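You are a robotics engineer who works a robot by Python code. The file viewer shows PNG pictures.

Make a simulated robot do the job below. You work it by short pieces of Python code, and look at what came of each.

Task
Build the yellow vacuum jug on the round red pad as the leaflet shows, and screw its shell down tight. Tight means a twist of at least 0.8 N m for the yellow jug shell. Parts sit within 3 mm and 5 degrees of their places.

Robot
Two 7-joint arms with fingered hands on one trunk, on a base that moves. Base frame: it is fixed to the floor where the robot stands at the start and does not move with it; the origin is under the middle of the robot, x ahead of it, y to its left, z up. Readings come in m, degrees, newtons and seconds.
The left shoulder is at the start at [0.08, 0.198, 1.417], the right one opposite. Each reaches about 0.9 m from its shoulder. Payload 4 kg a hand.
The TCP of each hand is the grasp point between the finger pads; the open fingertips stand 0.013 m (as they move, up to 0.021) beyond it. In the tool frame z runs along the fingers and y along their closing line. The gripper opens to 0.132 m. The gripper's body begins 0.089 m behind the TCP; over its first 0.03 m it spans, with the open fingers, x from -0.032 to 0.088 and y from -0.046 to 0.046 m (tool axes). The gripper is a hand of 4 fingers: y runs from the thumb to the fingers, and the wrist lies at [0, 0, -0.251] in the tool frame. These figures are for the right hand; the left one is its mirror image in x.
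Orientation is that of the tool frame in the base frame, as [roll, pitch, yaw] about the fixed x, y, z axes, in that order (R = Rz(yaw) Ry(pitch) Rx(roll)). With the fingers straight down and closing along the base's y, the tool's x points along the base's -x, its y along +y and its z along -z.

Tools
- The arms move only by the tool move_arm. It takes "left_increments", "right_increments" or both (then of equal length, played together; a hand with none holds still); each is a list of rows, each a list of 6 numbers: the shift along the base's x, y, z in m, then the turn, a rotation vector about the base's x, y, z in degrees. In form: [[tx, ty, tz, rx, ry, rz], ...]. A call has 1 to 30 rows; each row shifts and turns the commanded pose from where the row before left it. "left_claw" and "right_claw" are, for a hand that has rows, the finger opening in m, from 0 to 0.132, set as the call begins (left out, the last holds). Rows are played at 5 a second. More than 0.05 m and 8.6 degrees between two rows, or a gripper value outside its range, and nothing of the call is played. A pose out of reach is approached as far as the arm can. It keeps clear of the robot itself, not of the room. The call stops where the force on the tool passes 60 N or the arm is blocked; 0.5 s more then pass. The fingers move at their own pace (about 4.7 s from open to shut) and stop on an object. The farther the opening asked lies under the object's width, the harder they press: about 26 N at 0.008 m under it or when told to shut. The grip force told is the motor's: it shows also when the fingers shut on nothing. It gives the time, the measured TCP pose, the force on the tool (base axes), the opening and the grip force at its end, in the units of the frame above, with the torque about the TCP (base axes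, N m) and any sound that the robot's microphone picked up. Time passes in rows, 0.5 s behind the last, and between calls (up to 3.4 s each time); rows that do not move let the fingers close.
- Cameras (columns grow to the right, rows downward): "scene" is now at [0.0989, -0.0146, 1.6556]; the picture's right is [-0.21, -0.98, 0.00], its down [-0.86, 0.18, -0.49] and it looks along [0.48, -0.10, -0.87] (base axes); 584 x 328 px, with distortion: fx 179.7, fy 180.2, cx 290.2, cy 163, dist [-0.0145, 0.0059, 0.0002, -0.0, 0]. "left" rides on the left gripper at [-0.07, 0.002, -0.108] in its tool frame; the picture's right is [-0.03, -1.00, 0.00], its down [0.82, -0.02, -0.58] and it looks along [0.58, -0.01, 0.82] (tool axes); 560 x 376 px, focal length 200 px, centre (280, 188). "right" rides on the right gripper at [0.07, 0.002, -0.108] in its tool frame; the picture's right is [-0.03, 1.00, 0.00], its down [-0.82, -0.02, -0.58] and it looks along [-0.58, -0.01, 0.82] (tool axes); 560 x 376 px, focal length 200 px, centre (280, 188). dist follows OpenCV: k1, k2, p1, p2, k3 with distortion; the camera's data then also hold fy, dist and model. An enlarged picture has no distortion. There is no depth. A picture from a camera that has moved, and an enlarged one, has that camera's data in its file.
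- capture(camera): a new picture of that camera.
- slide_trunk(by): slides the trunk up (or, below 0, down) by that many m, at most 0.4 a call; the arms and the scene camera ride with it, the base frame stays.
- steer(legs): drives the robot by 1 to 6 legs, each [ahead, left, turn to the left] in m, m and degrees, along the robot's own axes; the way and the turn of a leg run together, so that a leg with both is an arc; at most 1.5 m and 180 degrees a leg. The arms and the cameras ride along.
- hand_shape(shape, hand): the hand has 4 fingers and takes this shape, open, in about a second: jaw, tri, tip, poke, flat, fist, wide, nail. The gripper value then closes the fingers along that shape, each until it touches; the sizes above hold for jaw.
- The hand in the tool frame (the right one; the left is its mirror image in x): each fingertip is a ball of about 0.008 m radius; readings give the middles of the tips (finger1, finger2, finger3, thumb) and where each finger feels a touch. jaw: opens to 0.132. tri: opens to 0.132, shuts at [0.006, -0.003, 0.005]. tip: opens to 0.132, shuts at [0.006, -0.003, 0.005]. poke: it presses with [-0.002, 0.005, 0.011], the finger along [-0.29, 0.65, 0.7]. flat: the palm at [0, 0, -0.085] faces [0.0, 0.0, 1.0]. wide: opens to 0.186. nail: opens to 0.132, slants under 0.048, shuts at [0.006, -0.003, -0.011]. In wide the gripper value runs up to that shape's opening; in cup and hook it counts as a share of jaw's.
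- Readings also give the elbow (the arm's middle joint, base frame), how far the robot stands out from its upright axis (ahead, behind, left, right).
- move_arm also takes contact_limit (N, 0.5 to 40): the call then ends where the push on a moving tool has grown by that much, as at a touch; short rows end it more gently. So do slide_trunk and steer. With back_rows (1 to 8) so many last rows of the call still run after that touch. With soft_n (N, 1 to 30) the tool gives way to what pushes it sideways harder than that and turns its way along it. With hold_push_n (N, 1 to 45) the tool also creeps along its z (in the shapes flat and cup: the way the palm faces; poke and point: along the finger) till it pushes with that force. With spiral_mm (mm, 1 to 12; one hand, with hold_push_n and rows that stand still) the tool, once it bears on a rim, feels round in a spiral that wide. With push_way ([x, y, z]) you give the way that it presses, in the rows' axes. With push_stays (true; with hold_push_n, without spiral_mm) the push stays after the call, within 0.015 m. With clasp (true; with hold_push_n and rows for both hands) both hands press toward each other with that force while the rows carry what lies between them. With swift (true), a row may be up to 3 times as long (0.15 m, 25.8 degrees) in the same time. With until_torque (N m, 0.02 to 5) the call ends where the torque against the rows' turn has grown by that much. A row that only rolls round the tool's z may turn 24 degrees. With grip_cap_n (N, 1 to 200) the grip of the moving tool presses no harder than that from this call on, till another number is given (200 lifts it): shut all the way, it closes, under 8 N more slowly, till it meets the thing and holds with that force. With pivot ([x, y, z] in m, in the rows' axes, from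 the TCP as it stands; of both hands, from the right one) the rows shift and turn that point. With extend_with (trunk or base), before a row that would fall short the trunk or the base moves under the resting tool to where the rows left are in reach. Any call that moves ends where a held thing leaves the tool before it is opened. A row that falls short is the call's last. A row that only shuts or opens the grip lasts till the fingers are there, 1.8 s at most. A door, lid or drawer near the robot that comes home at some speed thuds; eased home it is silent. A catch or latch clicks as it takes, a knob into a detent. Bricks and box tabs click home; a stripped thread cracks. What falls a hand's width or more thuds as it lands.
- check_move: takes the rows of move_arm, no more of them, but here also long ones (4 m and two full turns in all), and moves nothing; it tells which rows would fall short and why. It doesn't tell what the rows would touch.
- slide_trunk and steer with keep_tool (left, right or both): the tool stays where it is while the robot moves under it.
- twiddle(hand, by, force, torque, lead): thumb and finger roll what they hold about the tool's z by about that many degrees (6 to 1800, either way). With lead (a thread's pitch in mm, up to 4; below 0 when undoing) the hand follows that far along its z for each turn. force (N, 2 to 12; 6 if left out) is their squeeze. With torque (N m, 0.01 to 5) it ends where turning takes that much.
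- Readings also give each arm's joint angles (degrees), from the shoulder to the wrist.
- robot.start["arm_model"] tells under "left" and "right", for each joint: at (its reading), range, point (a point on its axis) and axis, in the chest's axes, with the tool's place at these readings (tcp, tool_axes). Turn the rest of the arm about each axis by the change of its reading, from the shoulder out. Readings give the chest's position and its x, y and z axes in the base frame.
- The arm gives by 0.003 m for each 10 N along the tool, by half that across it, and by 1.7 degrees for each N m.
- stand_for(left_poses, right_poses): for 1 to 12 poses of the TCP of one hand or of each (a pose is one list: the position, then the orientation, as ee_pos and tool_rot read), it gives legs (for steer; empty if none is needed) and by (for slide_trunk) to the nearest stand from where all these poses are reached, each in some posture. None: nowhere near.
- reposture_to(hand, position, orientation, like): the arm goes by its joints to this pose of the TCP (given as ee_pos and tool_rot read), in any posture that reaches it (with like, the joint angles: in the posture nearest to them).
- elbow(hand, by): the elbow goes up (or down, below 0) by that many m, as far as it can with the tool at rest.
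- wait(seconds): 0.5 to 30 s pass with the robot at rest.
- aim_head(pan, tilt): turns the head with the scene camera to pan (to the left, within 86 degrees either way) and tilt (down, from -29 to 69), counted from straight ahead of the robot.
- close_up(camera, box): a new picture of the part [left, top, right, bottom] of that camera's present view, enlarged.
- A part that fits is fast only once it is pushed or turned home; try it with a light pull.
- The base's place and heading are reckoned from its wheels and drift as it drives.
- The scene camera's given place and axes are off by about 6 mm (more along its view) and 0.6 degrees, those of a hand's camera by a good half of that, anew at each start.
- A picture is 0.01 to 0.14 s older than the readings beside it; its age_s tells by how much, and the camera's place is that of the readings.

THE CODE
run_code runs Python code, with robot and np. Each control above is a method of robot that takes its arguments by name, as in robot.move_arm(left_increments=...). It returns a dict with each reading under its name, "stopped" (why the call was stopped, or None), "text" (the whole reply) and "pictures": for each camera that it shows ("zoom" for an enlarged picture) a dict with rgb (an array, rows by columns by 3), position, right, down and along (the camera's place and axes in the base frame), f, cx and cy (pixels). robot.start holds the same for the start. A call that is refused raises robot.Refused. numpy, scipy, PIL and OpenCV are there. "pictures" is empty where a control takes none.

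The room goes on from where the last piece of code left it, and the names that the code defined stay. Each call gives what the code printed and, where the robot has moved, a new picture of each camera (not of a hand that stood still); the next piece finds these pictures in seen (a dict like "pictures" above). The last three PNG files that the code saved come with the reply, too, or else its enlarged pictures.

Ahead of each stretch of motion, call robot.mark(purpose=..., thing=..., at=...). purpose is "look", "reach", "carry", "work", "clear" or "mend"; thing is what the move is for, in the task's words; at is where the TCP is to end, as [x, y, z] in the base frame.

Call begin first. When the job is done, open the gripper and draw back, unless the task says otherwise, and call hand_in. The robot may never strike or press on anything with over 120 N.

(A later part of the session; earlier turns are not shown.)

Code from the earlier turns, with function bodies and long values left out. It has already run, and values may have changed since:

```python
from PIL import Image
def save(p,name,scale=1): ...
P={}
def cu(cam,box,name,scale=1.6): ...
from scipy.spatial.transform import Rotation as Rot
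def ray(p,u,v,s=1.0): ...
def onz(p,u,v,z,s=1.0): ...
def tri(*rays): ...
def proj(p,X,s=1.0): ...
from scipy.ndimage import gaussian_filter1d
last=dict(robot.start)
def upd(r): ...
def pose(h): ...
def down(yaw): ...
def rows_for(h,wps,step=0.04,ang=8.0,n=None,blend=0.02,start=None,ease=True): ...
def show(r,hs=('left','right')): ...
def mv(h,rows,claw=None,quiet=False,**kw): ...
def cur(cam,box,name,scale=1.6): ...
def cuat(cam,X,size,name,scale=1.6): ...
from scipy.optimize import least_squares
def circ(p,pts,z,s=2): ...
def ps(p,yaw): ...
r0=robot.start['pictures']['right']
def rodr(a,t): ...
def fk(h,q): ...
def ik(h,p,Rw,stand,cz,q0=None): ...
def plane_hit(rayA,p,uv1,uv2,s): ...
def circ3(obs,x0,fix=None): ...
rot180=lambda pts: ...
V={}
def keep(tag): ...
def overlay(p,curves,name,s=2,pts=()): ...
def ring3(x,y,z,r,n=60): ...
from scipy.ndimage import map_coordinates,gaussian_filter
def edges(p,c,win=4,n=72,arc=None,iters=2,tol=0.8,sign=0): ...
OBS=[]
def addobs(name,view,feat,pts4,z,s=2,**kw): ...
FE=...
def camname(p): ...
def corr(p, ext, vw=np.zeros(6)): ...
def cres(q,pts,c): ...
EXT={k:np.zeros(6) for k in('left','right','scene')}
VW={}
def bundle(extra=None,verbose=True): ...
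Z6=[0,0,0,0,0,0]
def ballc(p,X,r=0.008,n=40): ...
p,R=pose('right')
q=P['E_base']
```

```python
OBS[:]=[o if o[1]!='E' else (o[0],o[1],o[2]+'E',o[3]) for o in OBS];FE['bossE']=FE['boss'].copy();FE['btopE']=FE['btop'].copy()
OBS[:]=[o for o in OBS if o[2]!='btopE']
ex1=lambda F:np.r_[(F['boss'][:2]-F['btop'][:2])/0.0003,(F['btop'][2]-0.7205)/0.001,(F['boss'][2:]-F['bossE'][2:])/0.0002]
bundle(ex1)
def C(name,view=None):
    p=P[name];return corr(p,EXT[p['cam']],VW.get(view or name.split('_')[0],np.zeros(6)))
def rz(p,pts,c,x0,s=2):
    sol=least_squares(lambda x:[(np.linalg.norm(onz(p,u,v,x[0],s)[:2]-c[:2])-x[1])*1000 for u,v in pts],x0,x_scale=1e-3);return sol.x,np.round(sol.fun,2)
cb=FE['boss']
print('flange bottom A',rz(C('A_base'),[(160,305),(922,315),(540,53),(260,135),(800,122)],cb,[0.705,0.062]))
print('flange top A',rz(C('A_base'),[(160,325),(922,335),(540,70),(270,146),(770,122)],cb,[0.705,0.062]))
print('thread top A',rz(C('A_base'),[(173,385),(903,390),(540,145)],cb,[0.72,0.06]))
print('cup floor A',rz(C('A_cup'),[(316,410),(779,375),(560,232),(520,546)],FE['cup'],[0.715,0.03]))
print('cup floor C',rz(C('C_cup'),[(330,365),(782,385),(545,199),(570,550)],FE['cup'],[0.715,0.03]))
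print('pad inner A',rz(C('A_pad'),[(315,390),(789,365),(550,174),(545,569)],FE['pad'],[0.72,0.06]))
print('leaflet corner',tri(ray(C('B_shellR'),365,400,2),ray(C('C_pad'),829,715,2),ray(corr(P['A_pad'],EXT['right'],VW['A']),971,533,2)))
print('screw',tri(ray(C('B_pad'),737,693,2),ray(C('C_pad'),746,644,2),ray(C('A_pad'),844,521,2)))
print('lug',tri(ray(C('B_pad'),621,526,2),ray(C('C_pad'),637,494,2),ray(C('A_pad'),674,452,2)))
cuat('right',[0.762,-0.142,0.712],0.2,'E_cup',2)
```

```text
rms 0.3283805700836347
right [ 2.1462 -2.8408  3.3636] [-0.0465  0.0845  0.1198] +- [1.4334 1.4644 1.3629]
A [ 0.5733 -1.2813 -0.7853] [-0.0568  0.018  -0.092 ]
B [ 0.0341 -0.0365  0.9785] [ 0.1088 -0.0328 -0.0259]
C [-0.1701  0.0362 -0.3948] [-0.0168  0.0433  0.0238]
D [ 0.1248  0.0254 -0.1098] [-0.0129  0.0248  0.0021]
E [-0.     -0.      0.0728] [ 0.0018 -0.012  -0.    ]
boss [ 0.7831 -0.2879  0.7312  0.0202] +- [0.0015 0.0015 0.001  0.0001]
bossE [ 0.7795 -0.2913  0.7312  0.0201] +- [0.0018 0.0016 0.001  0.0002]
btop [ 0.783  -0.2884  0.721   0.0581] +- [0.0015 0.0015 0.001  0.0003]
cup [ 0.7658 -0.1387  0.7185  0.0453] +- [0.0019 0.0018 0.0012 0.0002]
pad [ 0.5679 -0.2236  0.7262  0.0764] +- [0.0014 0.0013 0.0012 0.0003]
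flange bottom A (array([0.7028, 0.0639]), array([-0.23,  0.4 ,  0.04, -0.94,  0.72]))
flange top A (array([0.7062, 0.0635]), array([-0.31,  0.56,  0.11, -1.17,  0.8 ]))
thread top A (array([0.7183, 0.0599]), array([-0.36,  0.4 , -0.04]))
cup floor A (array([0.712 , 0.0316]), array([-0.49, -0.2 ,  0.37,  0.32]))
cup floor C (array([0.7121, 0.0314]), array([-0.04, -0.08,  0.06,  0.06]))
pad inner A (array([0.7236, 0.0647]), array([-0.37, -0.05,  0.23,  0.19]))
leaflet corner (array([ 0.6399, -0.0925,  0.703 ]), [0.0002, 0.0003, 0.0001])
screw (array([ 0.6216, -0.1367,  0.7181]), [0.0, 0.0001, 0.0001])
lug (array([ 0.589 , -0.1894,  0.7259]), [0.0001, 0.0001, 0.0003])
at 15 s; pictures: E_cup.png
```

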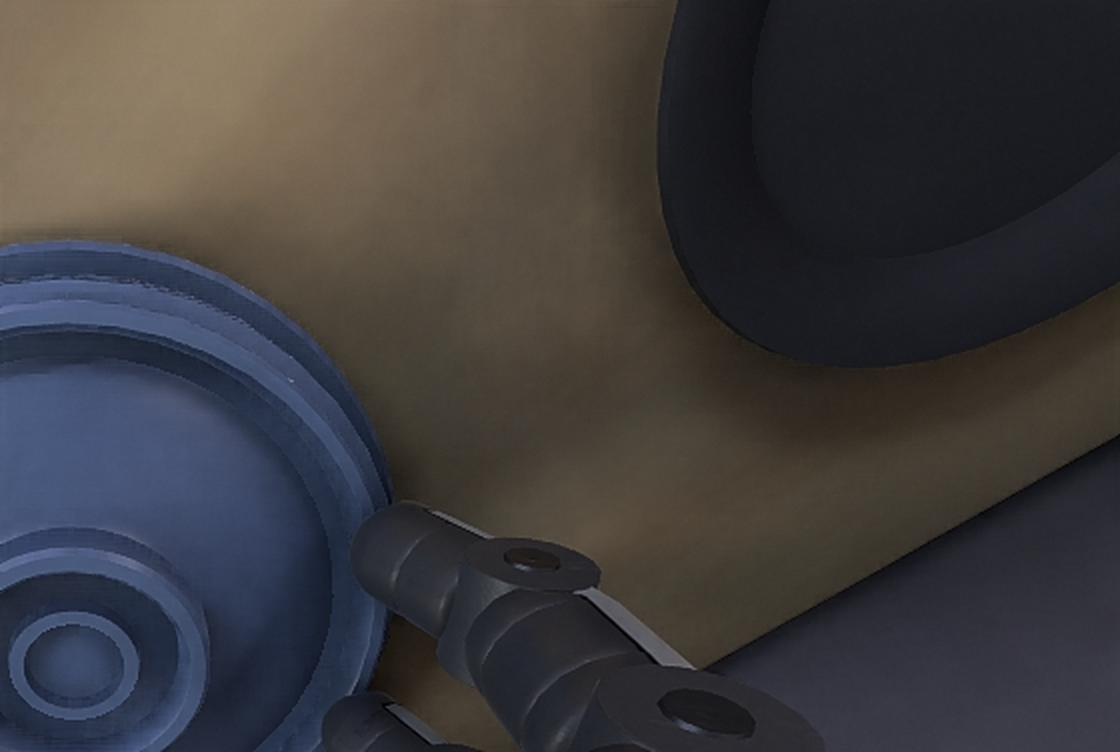

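```python
robot.mark(purpose='mend',thing='jug base',at=[0.7795,-0.2913,0.720])
r=mv('right',[Z6],claw=0.132,quiet=True);print(r['right_ee_pos'],r['right_gripper_width'])
r=mv('right',rows_for('right',[([0.7795,-0.2913,0.7198],down(150))],n=2),contact_limit=6)
```

```text
[0.7783, -0.2882, 0.7316] 0.1321
t 17.1 stopped: stopped in row 2 (right hand): the force on the tool changed by as much as was asked; the commanded pose now lies on the row's line, as far along as the tool got
right {'ee_pos': [0.7799, -0.2884, 0.7296], 'tool_rot': [-179.6, 0.1, 149.8], 'force': [-1.7, -0.5, 3.0], 'wrist_torque': [-0.15, 0.06, -0.04], 'gripper_width': 0.1317, 'finger_force': 0.2, 'fingertips': [[0.0179, 0.0743, 0.004], [-0.018, 0.0736, 0.0048], [-0.0185, -0.0734, 0.0054], [0.0191, -0.0733, 0.0046]], 'touch': [None, None, [-0.0177, -0.0743, 0.0107], None], 'joint angles': [27.8, 27.2, 8.2, 42.3, 151.8, 92.8, 89.4], 'elbow': [0.4921, -0.2722, 1.0835]}
{"right joints allow a turn about the tool's z of": [80.0, -260.0], 'trunk travel left (down, up)': [-0.759, 0.081], 'robot x, y, heading': [0.1304, -0.116, 25.1], 'chest position': [0.134, -0.1149, 1.3498], 'stopped in row 2 (right hand)': "the force on the tool changed by as much as was asked; the commanded pose now lies on the row's line, as far along as the tool got"}
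at 17 s; pictures: scene, right
```

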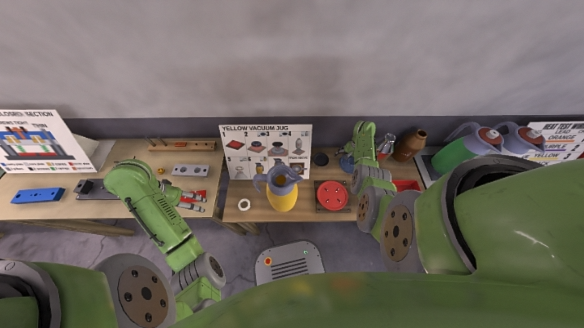

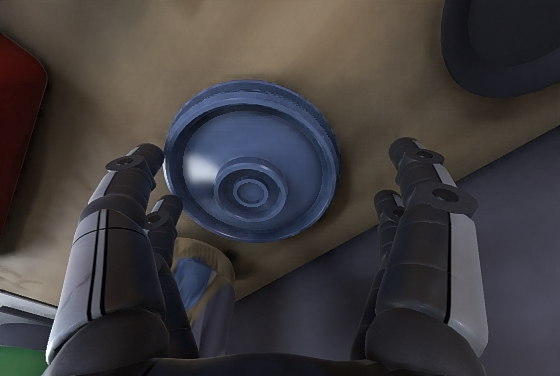

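```python
cuat('right',[0.773,-0.305,0.725],0.16,'F_base',2)
q=C('F_base');c0=onz(corr(seen['right'],EXT['right']),249,193,0.731)
pts,c=edges(q,[c0[0],c0[1],0.7312,0.0202],win=5,sign=1,iters=3);print(c0,c,len(pts))
overlay(q,[ring3(*c),ring3(c[0],c[1],0.7183,0.06),ring3(c[0],c[1],0.705,0.0635)],'tmp')
print('liner',tri(ray(corr(P['B_liner'],EXT['right'],VW['B']),162,454,2),ray(C('A_liner'),464,722,2)))
```

```text
[ 0.7773 -0.3067  0.731 ] [ 0.7792 -0.3077  0.7312  0.0201] 62
liner (array([ 0.8286, -0.4279,  0.9152]), [0.0003, 0.0003])
at 17 s; pictures: F_base.png, tmp.png
```

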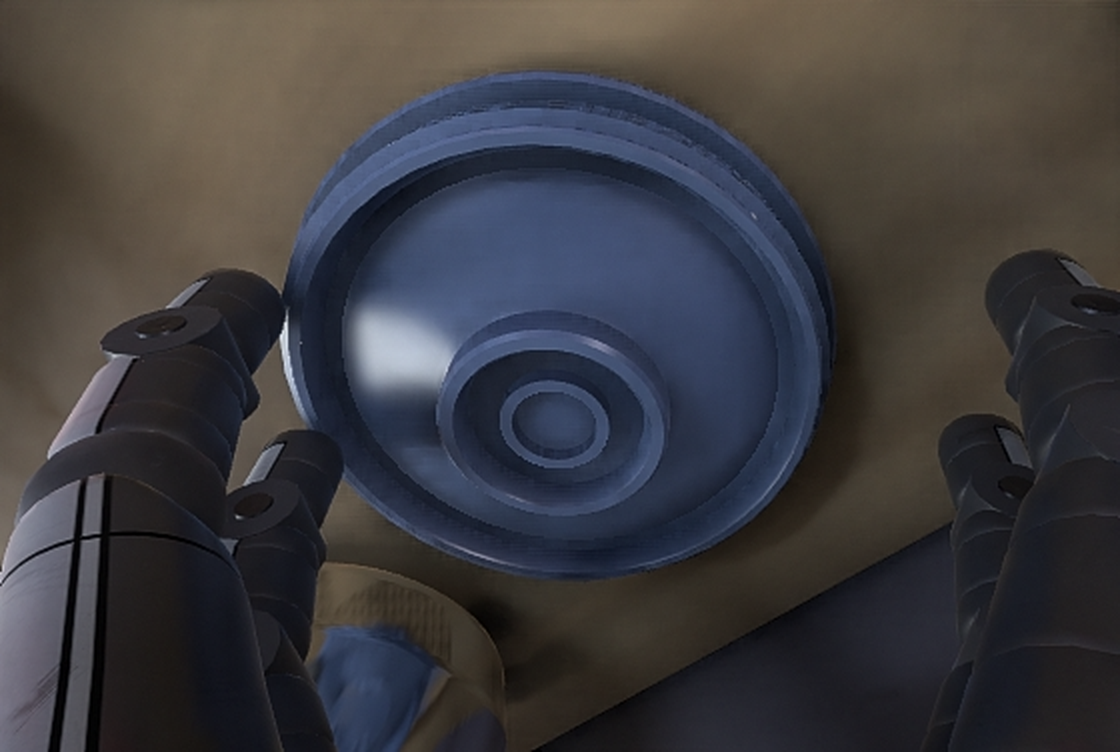

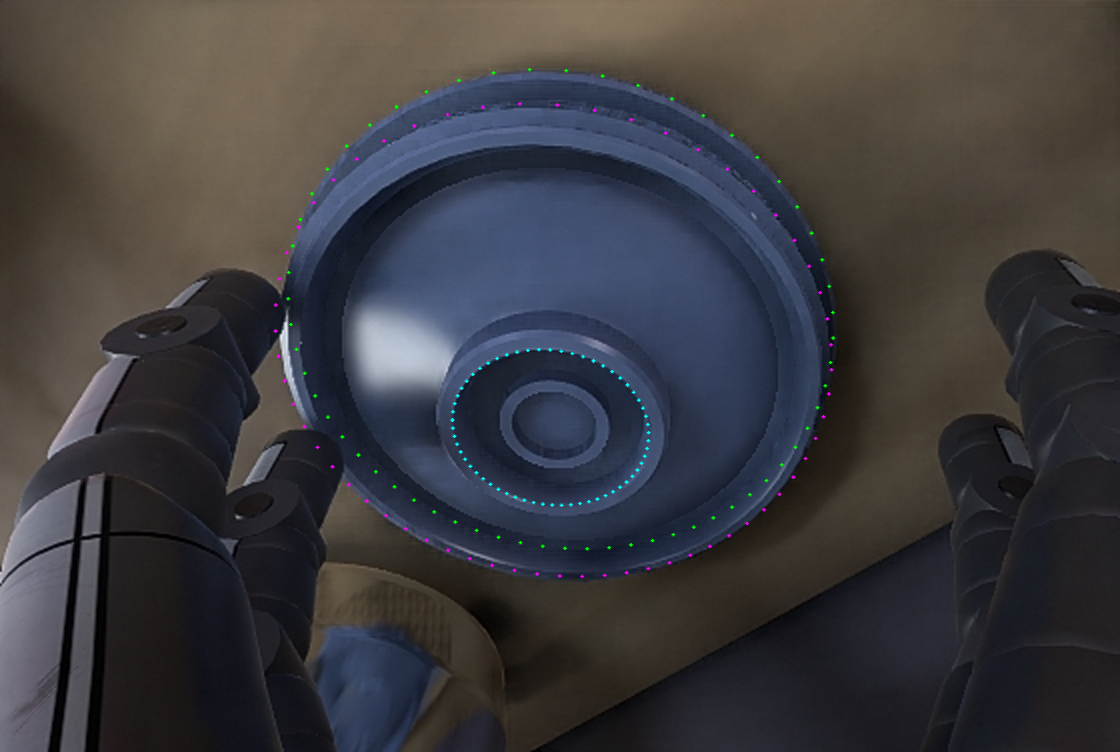

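```python
robot.mark(purpose='mend',thing='jug base',at=[0.7792,-0.3077,0.720])
p,R=pose('right');d=np.array([0.7792,-0.3077,0.720])-p
rows=[[0,0,0.003,0,0,0],[d[0]/2,d[1]/2,0,0,0,0],[d[0]/2,d[1]/2,-0.001,0,0,0],[0,0,(d[2]-0.002)/2,0,0,0],[0,0,(d[2]-0.002)/2,0,0,0]]
r=mv('right',[[float(x) for x in w] for w in rows],contact_limit=8)
def find(name,cam,c,size,**kw):
    cuat(cam,c[:3],size,name,2);q=C(name);pts,c2=edges(q,c,**kw);overlay(q,[ring3(*c2)],name,pts=pts);print(name,c2,len(pts));return c2
c=find('G_base','right',[0.7792,-0.3077,0.7312,0.0202],0.16,win=5,sign=1,iters=3)
```

```text
t 18.9 stopped: None
right {'ee_pos': [0.7793, -0.308, 0.721], 'tool_rot': [180.0, -0.1, 150.0], 'force': [1.1, 0.4, 0.6], 'wrist_torque': [0.01, 0.01, 0.02], 'gripper_width': 0.1322, 'finger_force': 0.0, 'fingertips': [[0.0179, 0.0743, 0.004], [-0.018, 0.0736, 0.0048], [-0.0185, -0.0734, 0.0054], [0.0191, -0.0733, 0.0046]], 'joint angles': [30.2, 28.8, 6.4, 40.2, 153.6, 89.8, 88.1], 'elbow': [0.4928, -0.2803, 1.0842]}
{"right joints allow a turn about the tool's z of": [80.0, -260.0], 'trunk travel left (down, up)': [-0.759, 0.081], 'robot x, y, heading': [0.1304, -0.1159, 25.1], 'chest position': [0.1343, -0.1147, 1.3498]}
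G_base [ 0.7781 -0.3105  0.7312  0.0199] 57
at 19 s; pictures: scene, right, G_base.png
```

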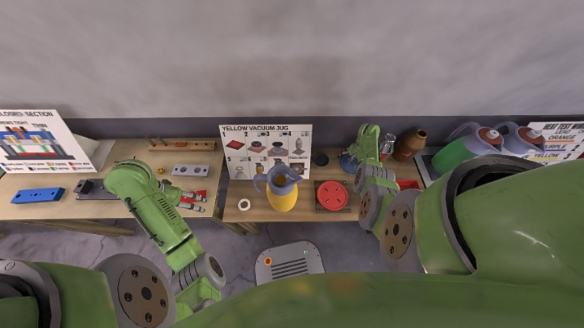

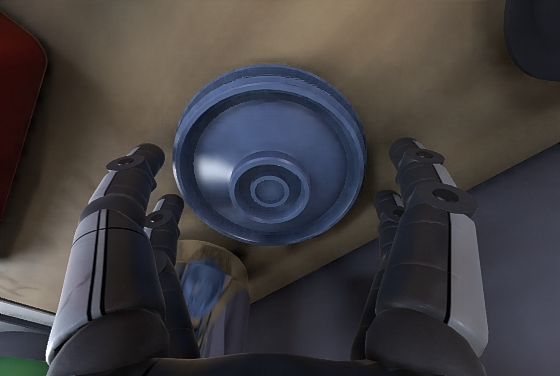

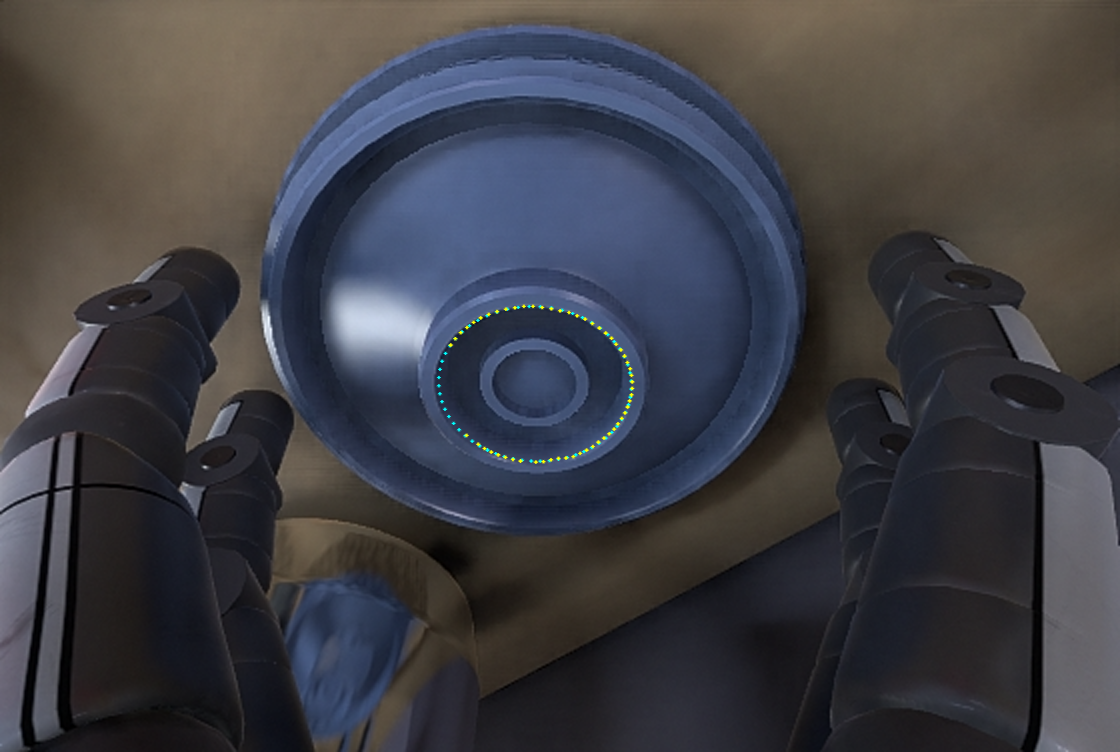

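```python
r=mv('right',[[-0.0015,-0.003,-0.001,0,0,0],Z6,Z6],claw=0.10,grip_cap_n=15)
c=find('H_base','right',[0.778,-0.311,0.7312,0.0202],0.16,win=5,sign=1,iters=3)
```

```text
t 20.0 stopped: None
right {'ee_pos': [0.7785, -0.3114, 0.7186], 'tool_rot': [180.0, 0.0, 150.0], 'force': [0.1, -0.1, 0.7], 'mean force': [0.55, 0.39, 0.3], 'wrist_torque': [0.02, 0.07, 0.04], 'gripper_width': 0.1098, 'finger_force': 14.8, 'fingertips': [[0.0175, 0.0586, 0.0059], [-0.0178, 0.0591, 0.0062], [-0.0176, -0.0628, 0.006], [0.0185, -0.0621, 0.0064]], 'touch': [[0.0158, 0.054, 0.0062], [-0.0173, 0.0538, 0.0072], [-0.0157, -0.0581, 0.0067], [0.0168, -0.0572, 0.0045]], 'joint angles': [30.7, 28.5, 6.4, 40.4, 153.6, 89.6, 87.8], 'elbow': [0.4908, -0.2821, 1.0838]}
{"right joints allow a turn about the tool's z of": [80.0, -260.0], 'trunk travel left (down, up)': [-0.759, 0.081], 'robot x, y, heading': [0.1304, -0.1159, 25.1], 'chest position': [0.1339, -0.1146, 1.3498]}
H_base [ 0.7788 -0.3129  0.7312  0.0201] 61
at 20 s; pictures: scene, right, H_base.png
```

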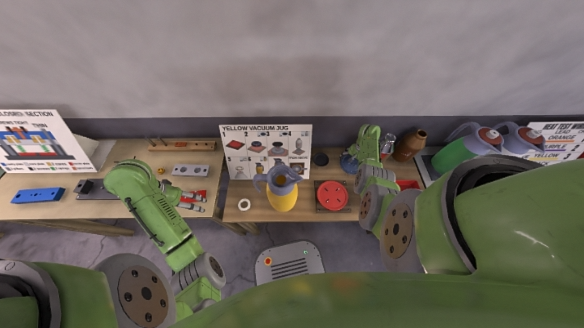

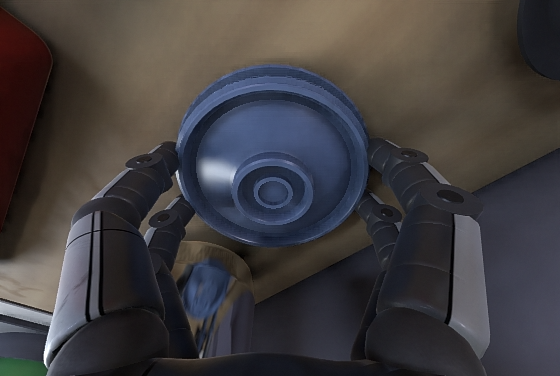

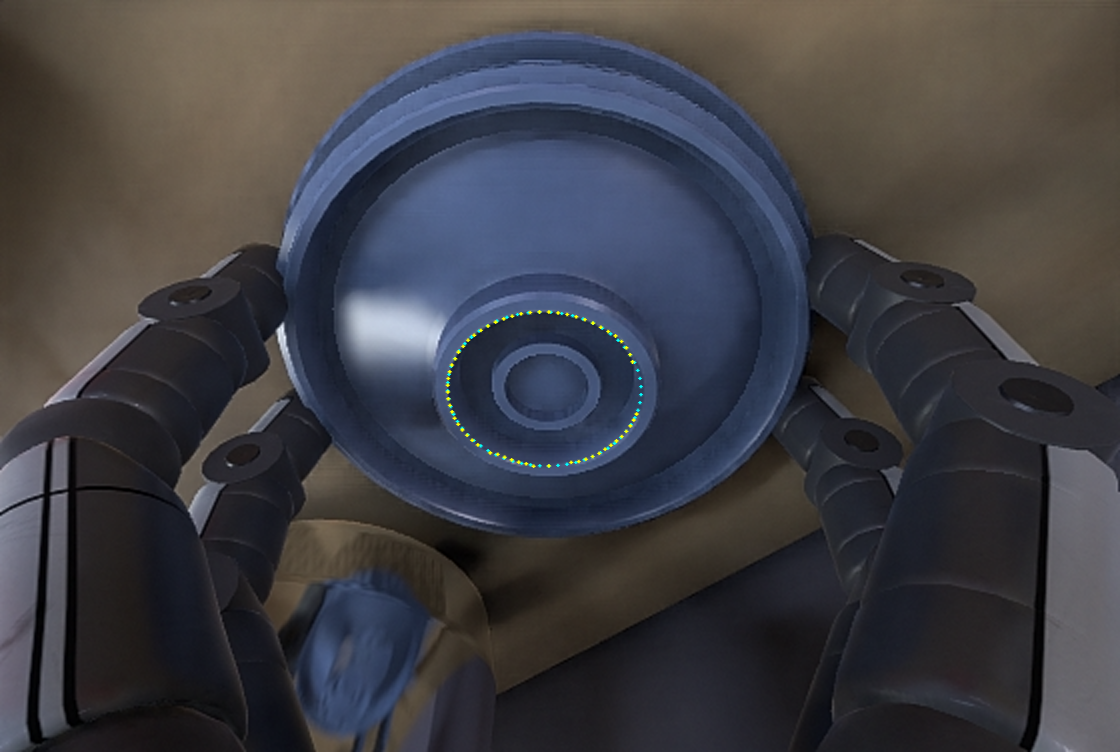

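```python
print('bin corner',tri(ray(corr(V['B_right'],EXT['right']),148,99),ray(corr(V['C_right'],EXT['right']),113,113),ray(corr(r0,EXT['right']),232,229)))
robot.mark(purpose='carry',thing='jug base',at=[0.568,-0.222,0.7385])
rows=rows_for('right',[([0.775,-0.305,0.775],None),([0.72,-0.265,0.805],None),([0.60,-0.228,0.80],None),([0.568,-0.222,0.78],None),([0.568,-0.222,0.755],down(150))],step=0.03,blend=0.025)
r=mv('right',rows)
c=find('I_base','right',[0.567,-0.2235,0.7312+0.0355,0.0202],0.17,win=5,sign=1,iters=3)
cp=find('I_pad','right',FE['pad'],0.18,win=8,arc=[(20,160)],iters=3)
```

```text
bin corner (array([ 0.6614, -0.3666,  0.7633]), [0.0017, 0.0014, 0.0008])
t 22.8 stopped: None
right {'ee_pos': [0.5697, -0.2213, 0.7562], 'tool_rot': [180.0, 0.0, 150.0], 'force': [0.5, 0.2, -1.3], 'wrist_torque': [0.02, 0.02, -0.01], 'gripper_width': 0.1081, 'finger_force': 14.4, 'fingertips': [[0.0175, 0.0586, 0.0059], [-0.0178, 0.0591, 0.0062], [-0.0176, -0.0628, 0.006], [0.0189, -0.0608, 0.0073]], 'touch': [[0.0161, 0.0539, 0.0055], [-0.0172, 0.0539, 0.0066], [-0.0163, -0.0574, 0.0062], [0.0169, -0.0568, 0.0042]], 'joint angles': [16.8, -23.7, 26.6, 89.8, 142.8, 113.3, 90.8], 'elbow': [0.2626, -0.2645, 1.0304]}
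{"right joints allow a turn about the tool's z of": [80.0, -260.0], 'trunk travel left (down, up)': [-0.759, 0.081], 'robot x, y, heading': [0.1304, -0.1159, 25.1], 'chest position': [0.1327, -0.1149, 1.3485]}
I_base [ 0.5697 -0.2235  0.7667  0.0205] 60
I_pad [ 0.5681 -0.2243  0.7262  0.0766] 20
at 23 s; pictures: scene, right, I_base.png, I_pad.png
```

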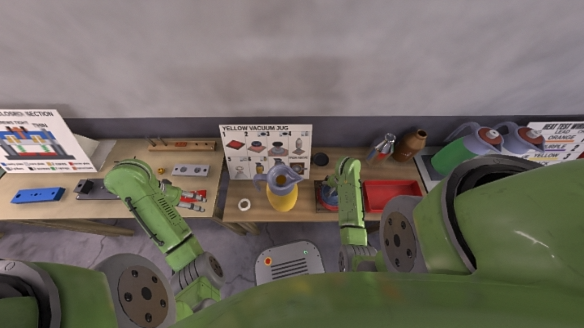

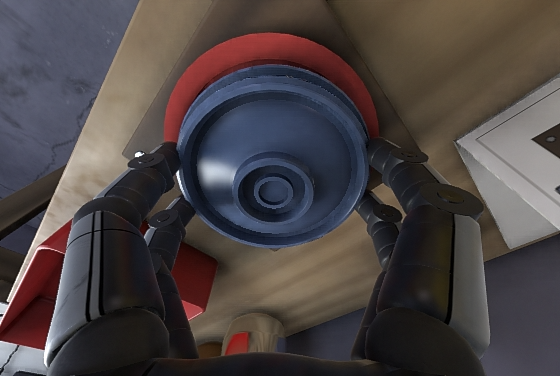

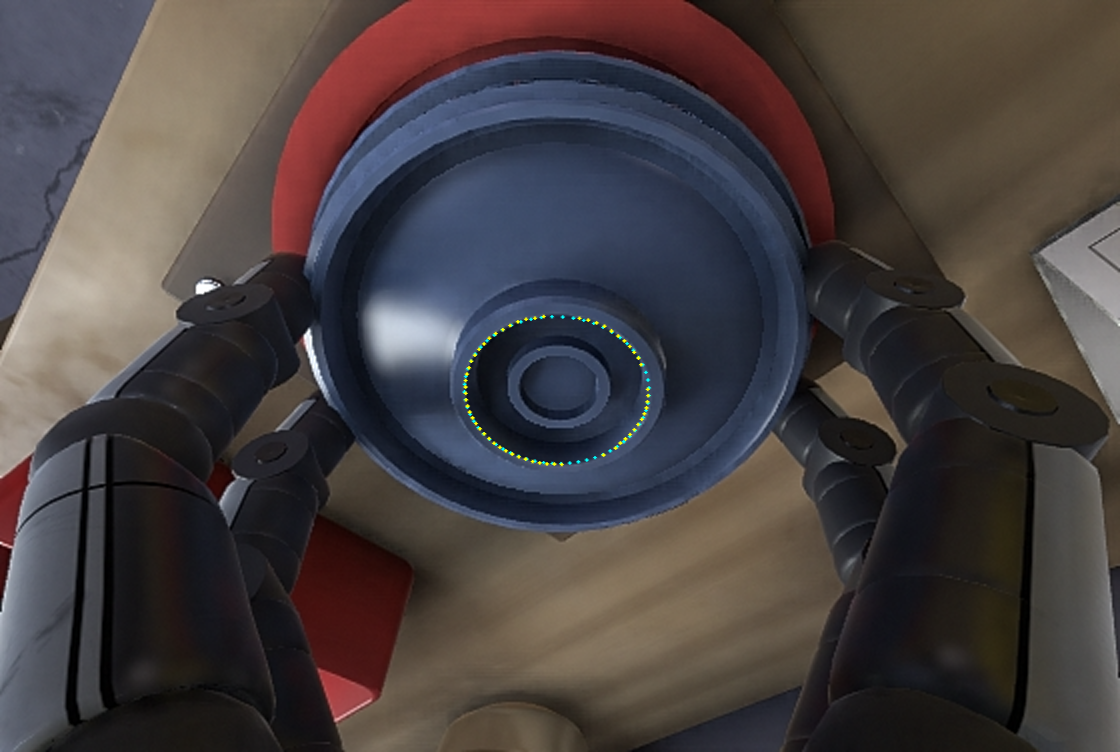

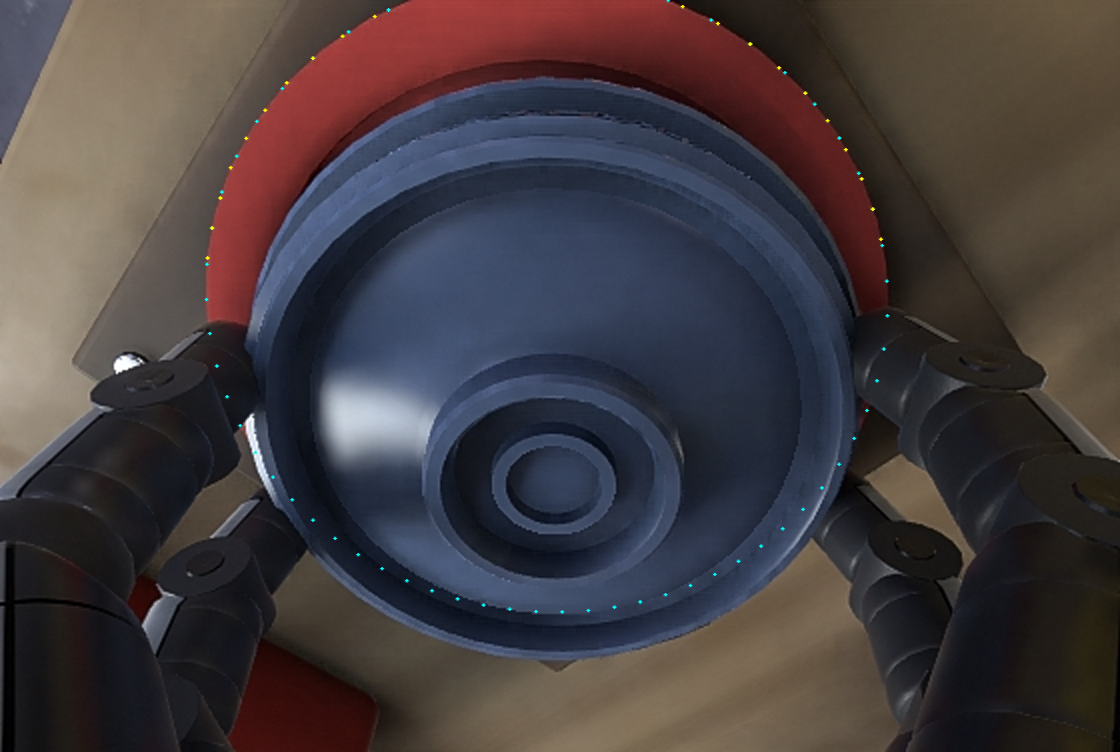

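```python
r=mv('right',[[-0.0008,-0.001,-0.005,0,0,0],[0,0,-0.005,0,0,0]]+[[0,0,-0.002,0,0,0]]*7,contact_limit=6)
zb=last['right_ee_pos'][2]+0.012
c=find('J_base','right',[0.568,-0.224,zb,0.0202],0.17,win=5,sign=1,iters=3)
cp=find('J_pad','right',FE['pad'],0.22,win=8,arc=[(20,160)],iters=3)
```

```text
t 24.9 stopped: stopped in row 8 (right hand): the force on the tool changed by as much as was asked; the commanded pose now lies on the row's line, as far along as the tool got
right {'ee_pos': [0.5671, -0.2242, 0.7412], 'tool_rot': [-179.9, -0.1, 150.0], 'force': [-1.6, -0.1, 1.6], 'wrist_torque': [-0.03, 0.08, 0.01], 'gripper_width': 0.1083, 'finger_force': 15.1, 'fingertips': [[0.0175, 0.0586, 0.0059], [-0.0178, 0.0591, 0.0062], [-0.0176, -0.0628, 0.006], [0.0194, -0.0615, 0.0067]], 'touch': [[0.0154, 0.0541, 0.0063], [-0.0178, 0.0542, 0.0057], [-0.0164, -0.0578, 0.0058], [0.017, -0.0567, 0.0042]], 'joint angles': [17.0, -22.8, 24.7, 88.4, 144.5, 110.1, 92.3], 'elbow': [0.2637, -0.2652, 1.028]}
{"right joints allow a turn about the tool's z of": [80.0, -270.0], 'trunk travel left (down, up)': [-0.759, 0.081], 'robot x, y, heading': [0.1304, -0.116, 25.1], 'chest position': [0.1325, -0.1154, 1.349], 'stopped in row 8 (right hand)': "the force on the tool changed by as much as was asked; the commanded pose now lies on the row's line, as far along as the tool got"}
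J_base [ 0.5661 -0.225   0.7532  0.0203] 63
J_pad [ 0.5673 -0.225   0.7262  0.0768] 27
at 25 s; pictures: scene, right, J_base.png, J_pad.png
```

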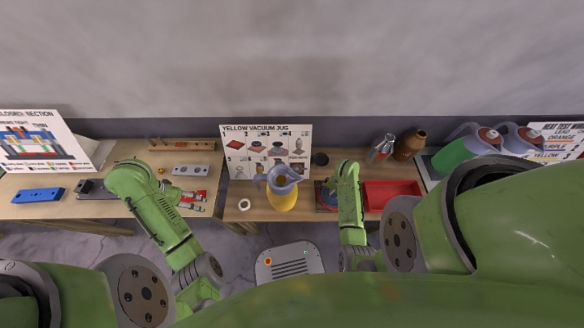

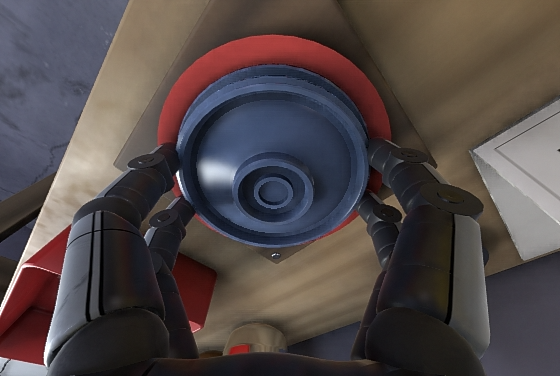

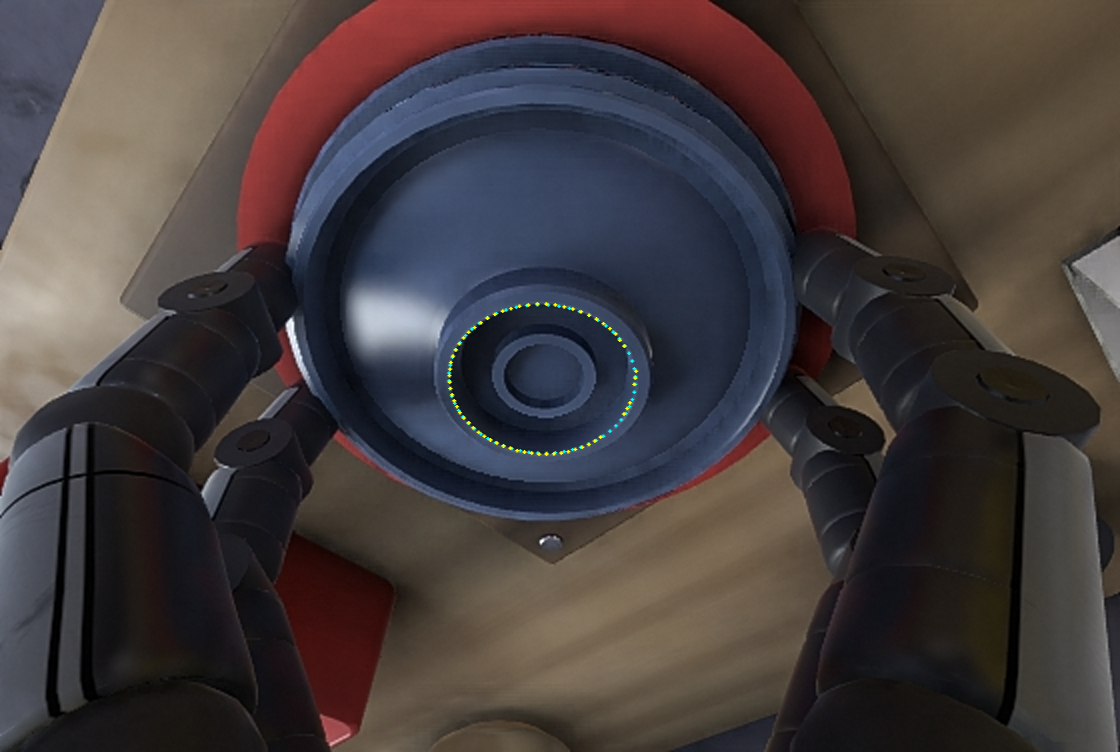

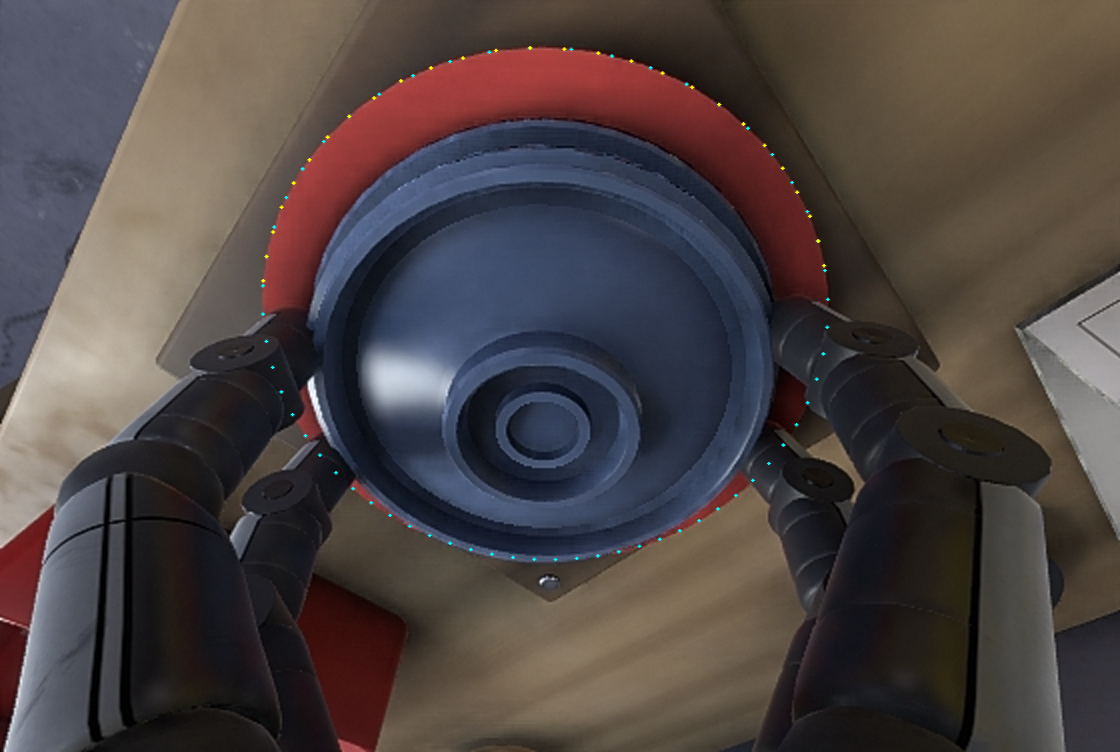

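```python
robot.mark(purpose='work',thing='jug base',at=[0.568,-0.224,0.7385])
r=mv('right',[Z6]*5,hold_push_n=8,soft_n=2)
print(r['text'][-400:])
def relz(tag):
    # height of the base's boss over the pad's rim from their apparent sizes and a common axis
    zb=last['right_ee_pos'][2]+0.012
    c=find(tag+'_base','right',[0.567,-0.2245,zb,0.0202],0.17,win=5,sign=1,iters=3)
    cp=find(tag+'_pad','right',FE['pad'],0.22,win=8,arc=[(10,170),(288,305)],iters=3)
    o=C(tag+'_pad')['position']
    a=o+(c[:3]-o)*0.0202/c[3];b=o+(cp[:3]-o)*FE['pad'][3]/cp[3];print(a,b,a-b)
relz('K')
```

```text
t 26.2 stopped: None
right {'ee_pos': [0.5673, -0.224, 0.7409], 'tool_rot': [180.0, 0.0, 150.0], 'force': [-1.6, -2.8, 8.7], 'mean force': [-0.81, -0.65, 6.28], 'wrist_torque': [-0.07, 0.13, 0.04], 'gripper_width': 0.1084, 'finger_force': 15.1, 'fingertips': [[0.0175, 0.0586, 0.0059], [-0.0178, 0.0591, 0.0062], [-0.0176, -0.0628, 0.006], [0.0194, -0.0615, 0.0067]], 'touch': [[0.0161, 0.0532, 0.0067], [-0.0172, 0.0546, 0.0066], [-0.0158, -0.0582, 0.0061], [0.0174, -0.0576, 0.0036]], 'joint angles': [17.0, -22.7, 24.6, 88.3, 144.6, 109.8, 92.3], 'elbow': [0.2637, -0.2652, 1.028]}
{"right joints allow a turn about the tool's z of": [80.0, -270.0], 'trunk travel left (down, up)': [-0.759, 0.081], 'robot x, y, heading': [0.1304, -0.1159, 25.1], 'chest position': [0.1312, -0.1139, 1.3489]}
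.3]
right_elbow: [0.2637, -0.2652, 1.028]
right joints allow a turn about the tool's z of: [80.0, -270.0]
trunk travel left (down, up): [-0.759, 0.081]
robot x, y, heading: [0.1304, -0.1159, 25.1]
stands out: [0.426, 0.275, 0.428, 0.346]
chest position: [0.1312, -0.1139, 1.3489]
chest axes: [[0.9077, 0.4196, -0.0004], [-0.4196, 0.9077, -0.0007], [0.0001, 0.0008, 1.0]]
head pan, tilt: [-11.9, 60.9]
K_base [ 0.5662 -0.2248  0.7529  0.0204] 60
K_pad [ 0.5671 -0.2247  0.7262  0.0768] 31
[ 0.5657 -0.2244  0.7537] [ 0.5669 -0.2245  0.7267] [-0.0012  0.0001  0.027 ]
at 26 s; pictures: scene, K_base.png, K_pad.png
```

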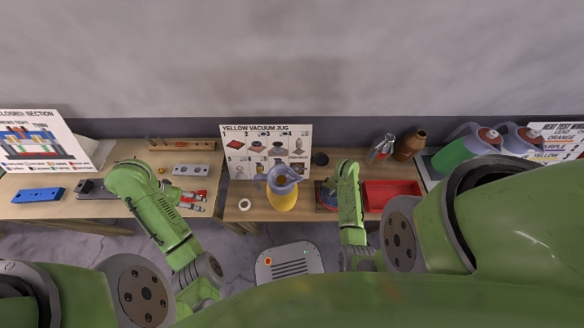

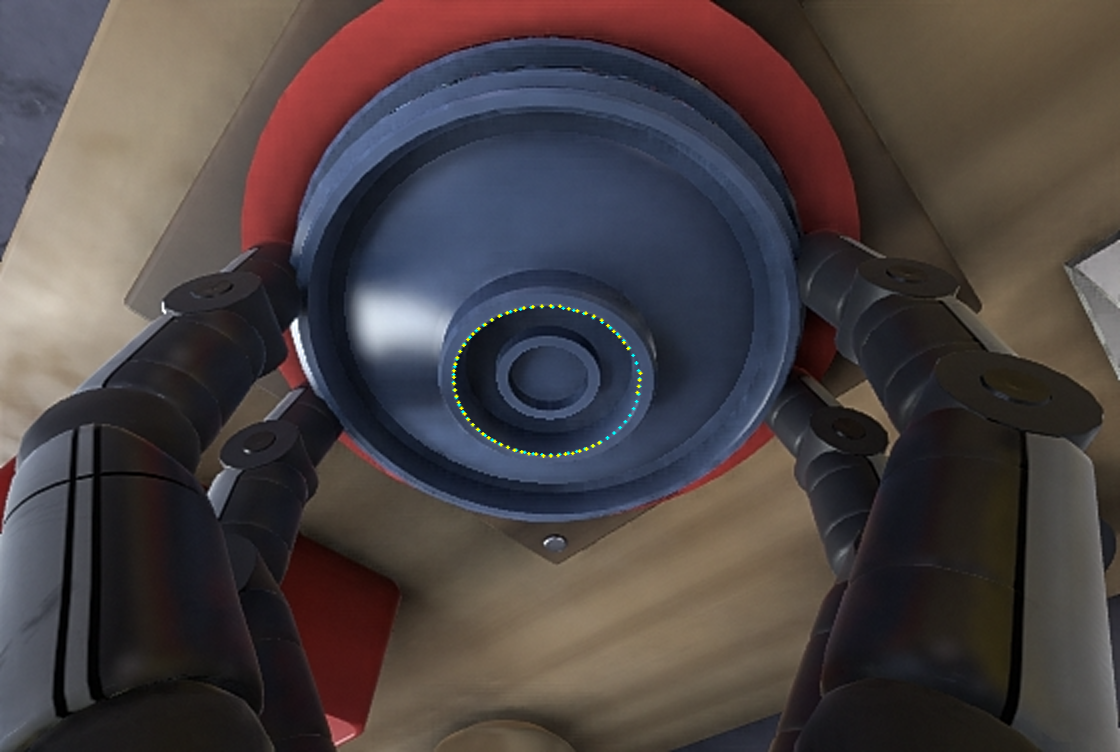

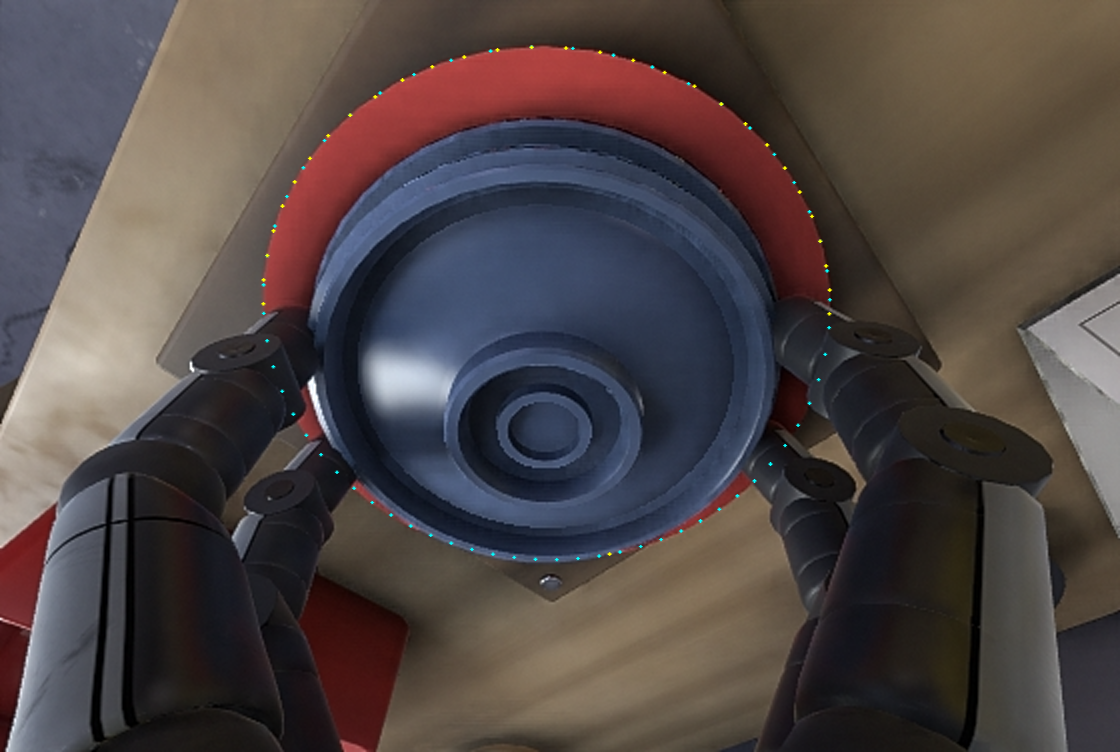

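```python
r=mv('right',[[0.0005,0,0,0,0,2.5]]+[[0,0,0,0,0,2.5]]*19,hold_push_n=4,until_torque=0.45,pivot=[-0.0009,-0.0012,0])
relz('L')
```

```text
t 31.0 stopped: stopped in row 20 (right hand): the torque grew by the amount asked; the commanded pose is now the measured one
right {'ee_pos': [0.5662, -0.2222, 0.7414], 'tool_rot': [-180.0, -0.3, -166.3], 'force': [1.2, -0.9, 0.0], 'wrist_torque': [-0.04, -0.02, -0.07], 'gripper_width': 0.1083, 'finger_force': 15.0, 'fingertips': [[0.0182, 0.0576, 0.0057], [-0.0182, 0.0578, 0.0062], [-0.0176, -0.0628, 0.006], [0.0203, -0.0622, 0.0067]], 'touch': [[0.0156, 0.0532, 0.0052], [-0.0167, 0.0525, 0.0063], [-0.0162, -0.0579, 0.0058], [0.019, -0.0571, 0.0029]], 'joint angles': [17.1, -24.3, 27.6, 86.6, 144.8, 109.6, 48.8], 'elbow': [0.2614, -0.2633, 1.0299]}
{"right joints allow a turn about the tool's z of": [120.0, -220.0], 'trunk travel left (down, up)': [-0.759, 0.081], 'robot x, y, heading': [0.1304, -0.1159, 25.1], 'chest position': [0.1325, -0.1138, 1.3489], 'stopped in row 20 (right hand)': 'the torque grew by the amount asked; the commanded pose is now the measured one'}
L_base [ 0.5663 -0.2256  0.7534  0.02  ] 54
L_pad [ 0.568  -0.2248  0.7262  0.0767] 33
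[ 0.5669 -0.2255  0.7525] [ 0.5678 -0.2249  0.7266] [-0.0009 -0.0006  0.0259]
at 31 s; pictures: scene, right, L_base.png, L_pad.png
```

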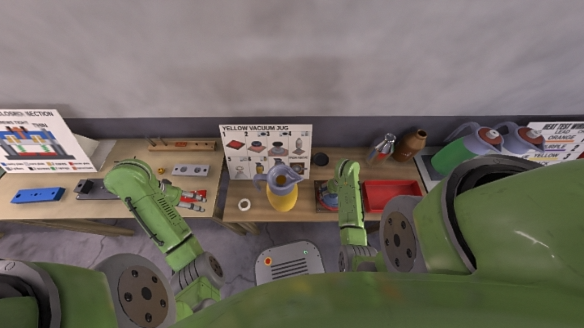

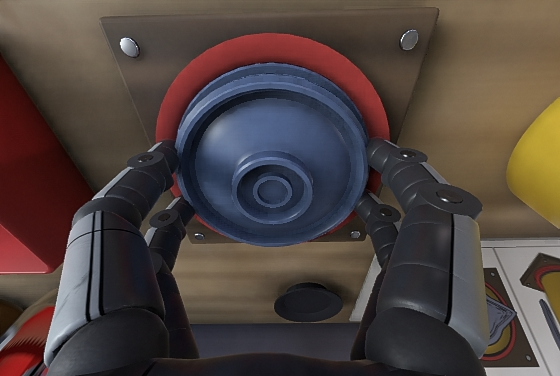

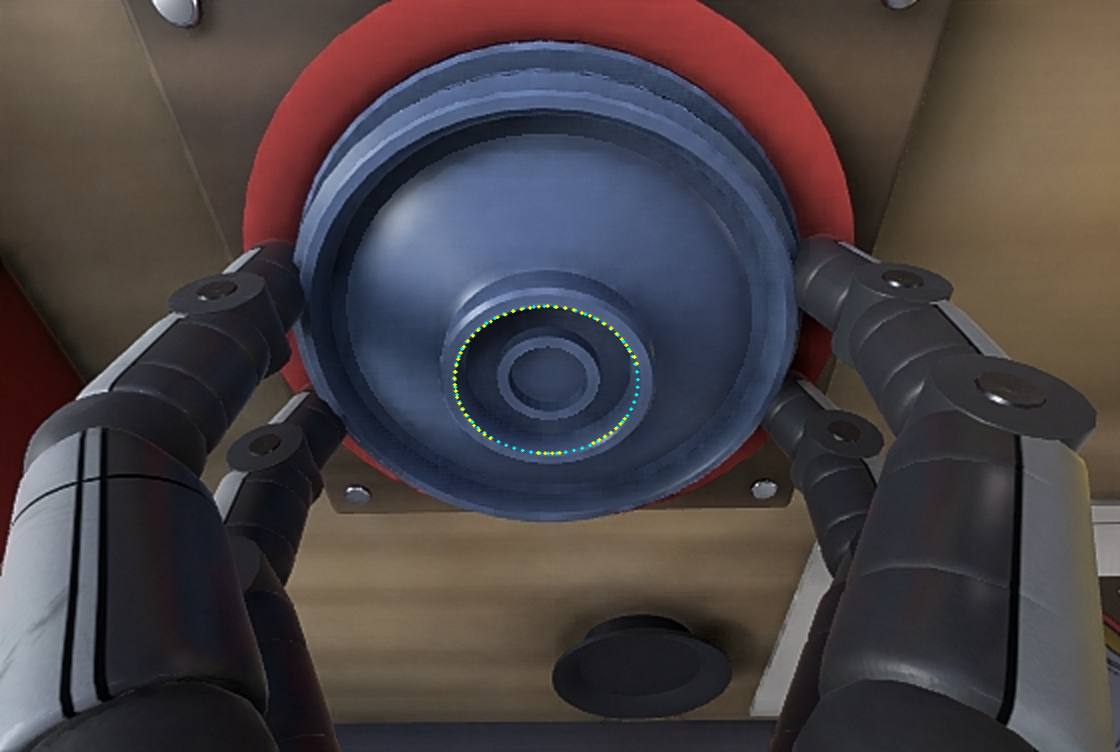

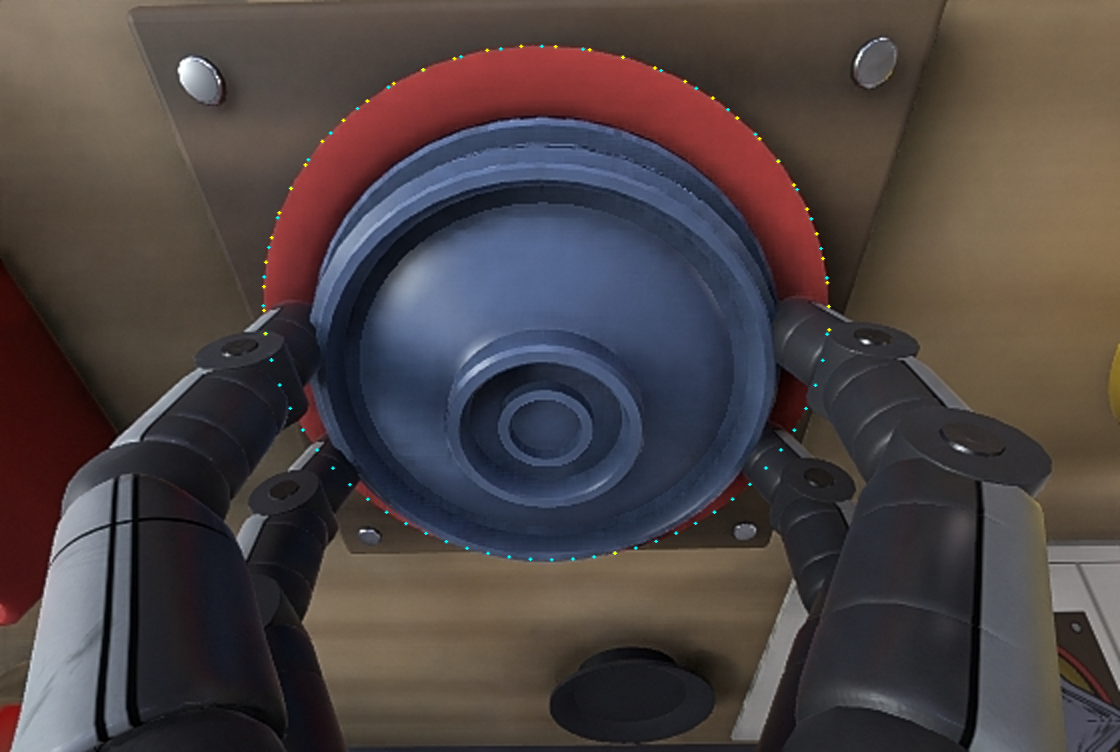

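```python
def crop(name,box,k,out,s=2,gain=1.0):
    a=np.asarray(P[name]['rgb']).astype(float)*gain;x0,y0,x1,y1=[int(b/s) for b in box]
    im=Image.fromarray(np.clip(a[y0:y1,x0:x1],0,255).astype(np.uint8)).resize(((x1-x0)*k,(y1-y0)*k),Image.BICUBIC);im.save(out+'.png');return x0,y0
crop('A_pad',(360,220,740,600),6,'t1',gain=1.3)
crop('C_pad',(380,40,800,330),6,'t2',gain=1.3)
z=cu('right',[225,25,320,100],'L_edge',2);z['cam']='right'
```

```text
at 31 s; pictures: t1.png, t2.png, L_edge.png
```

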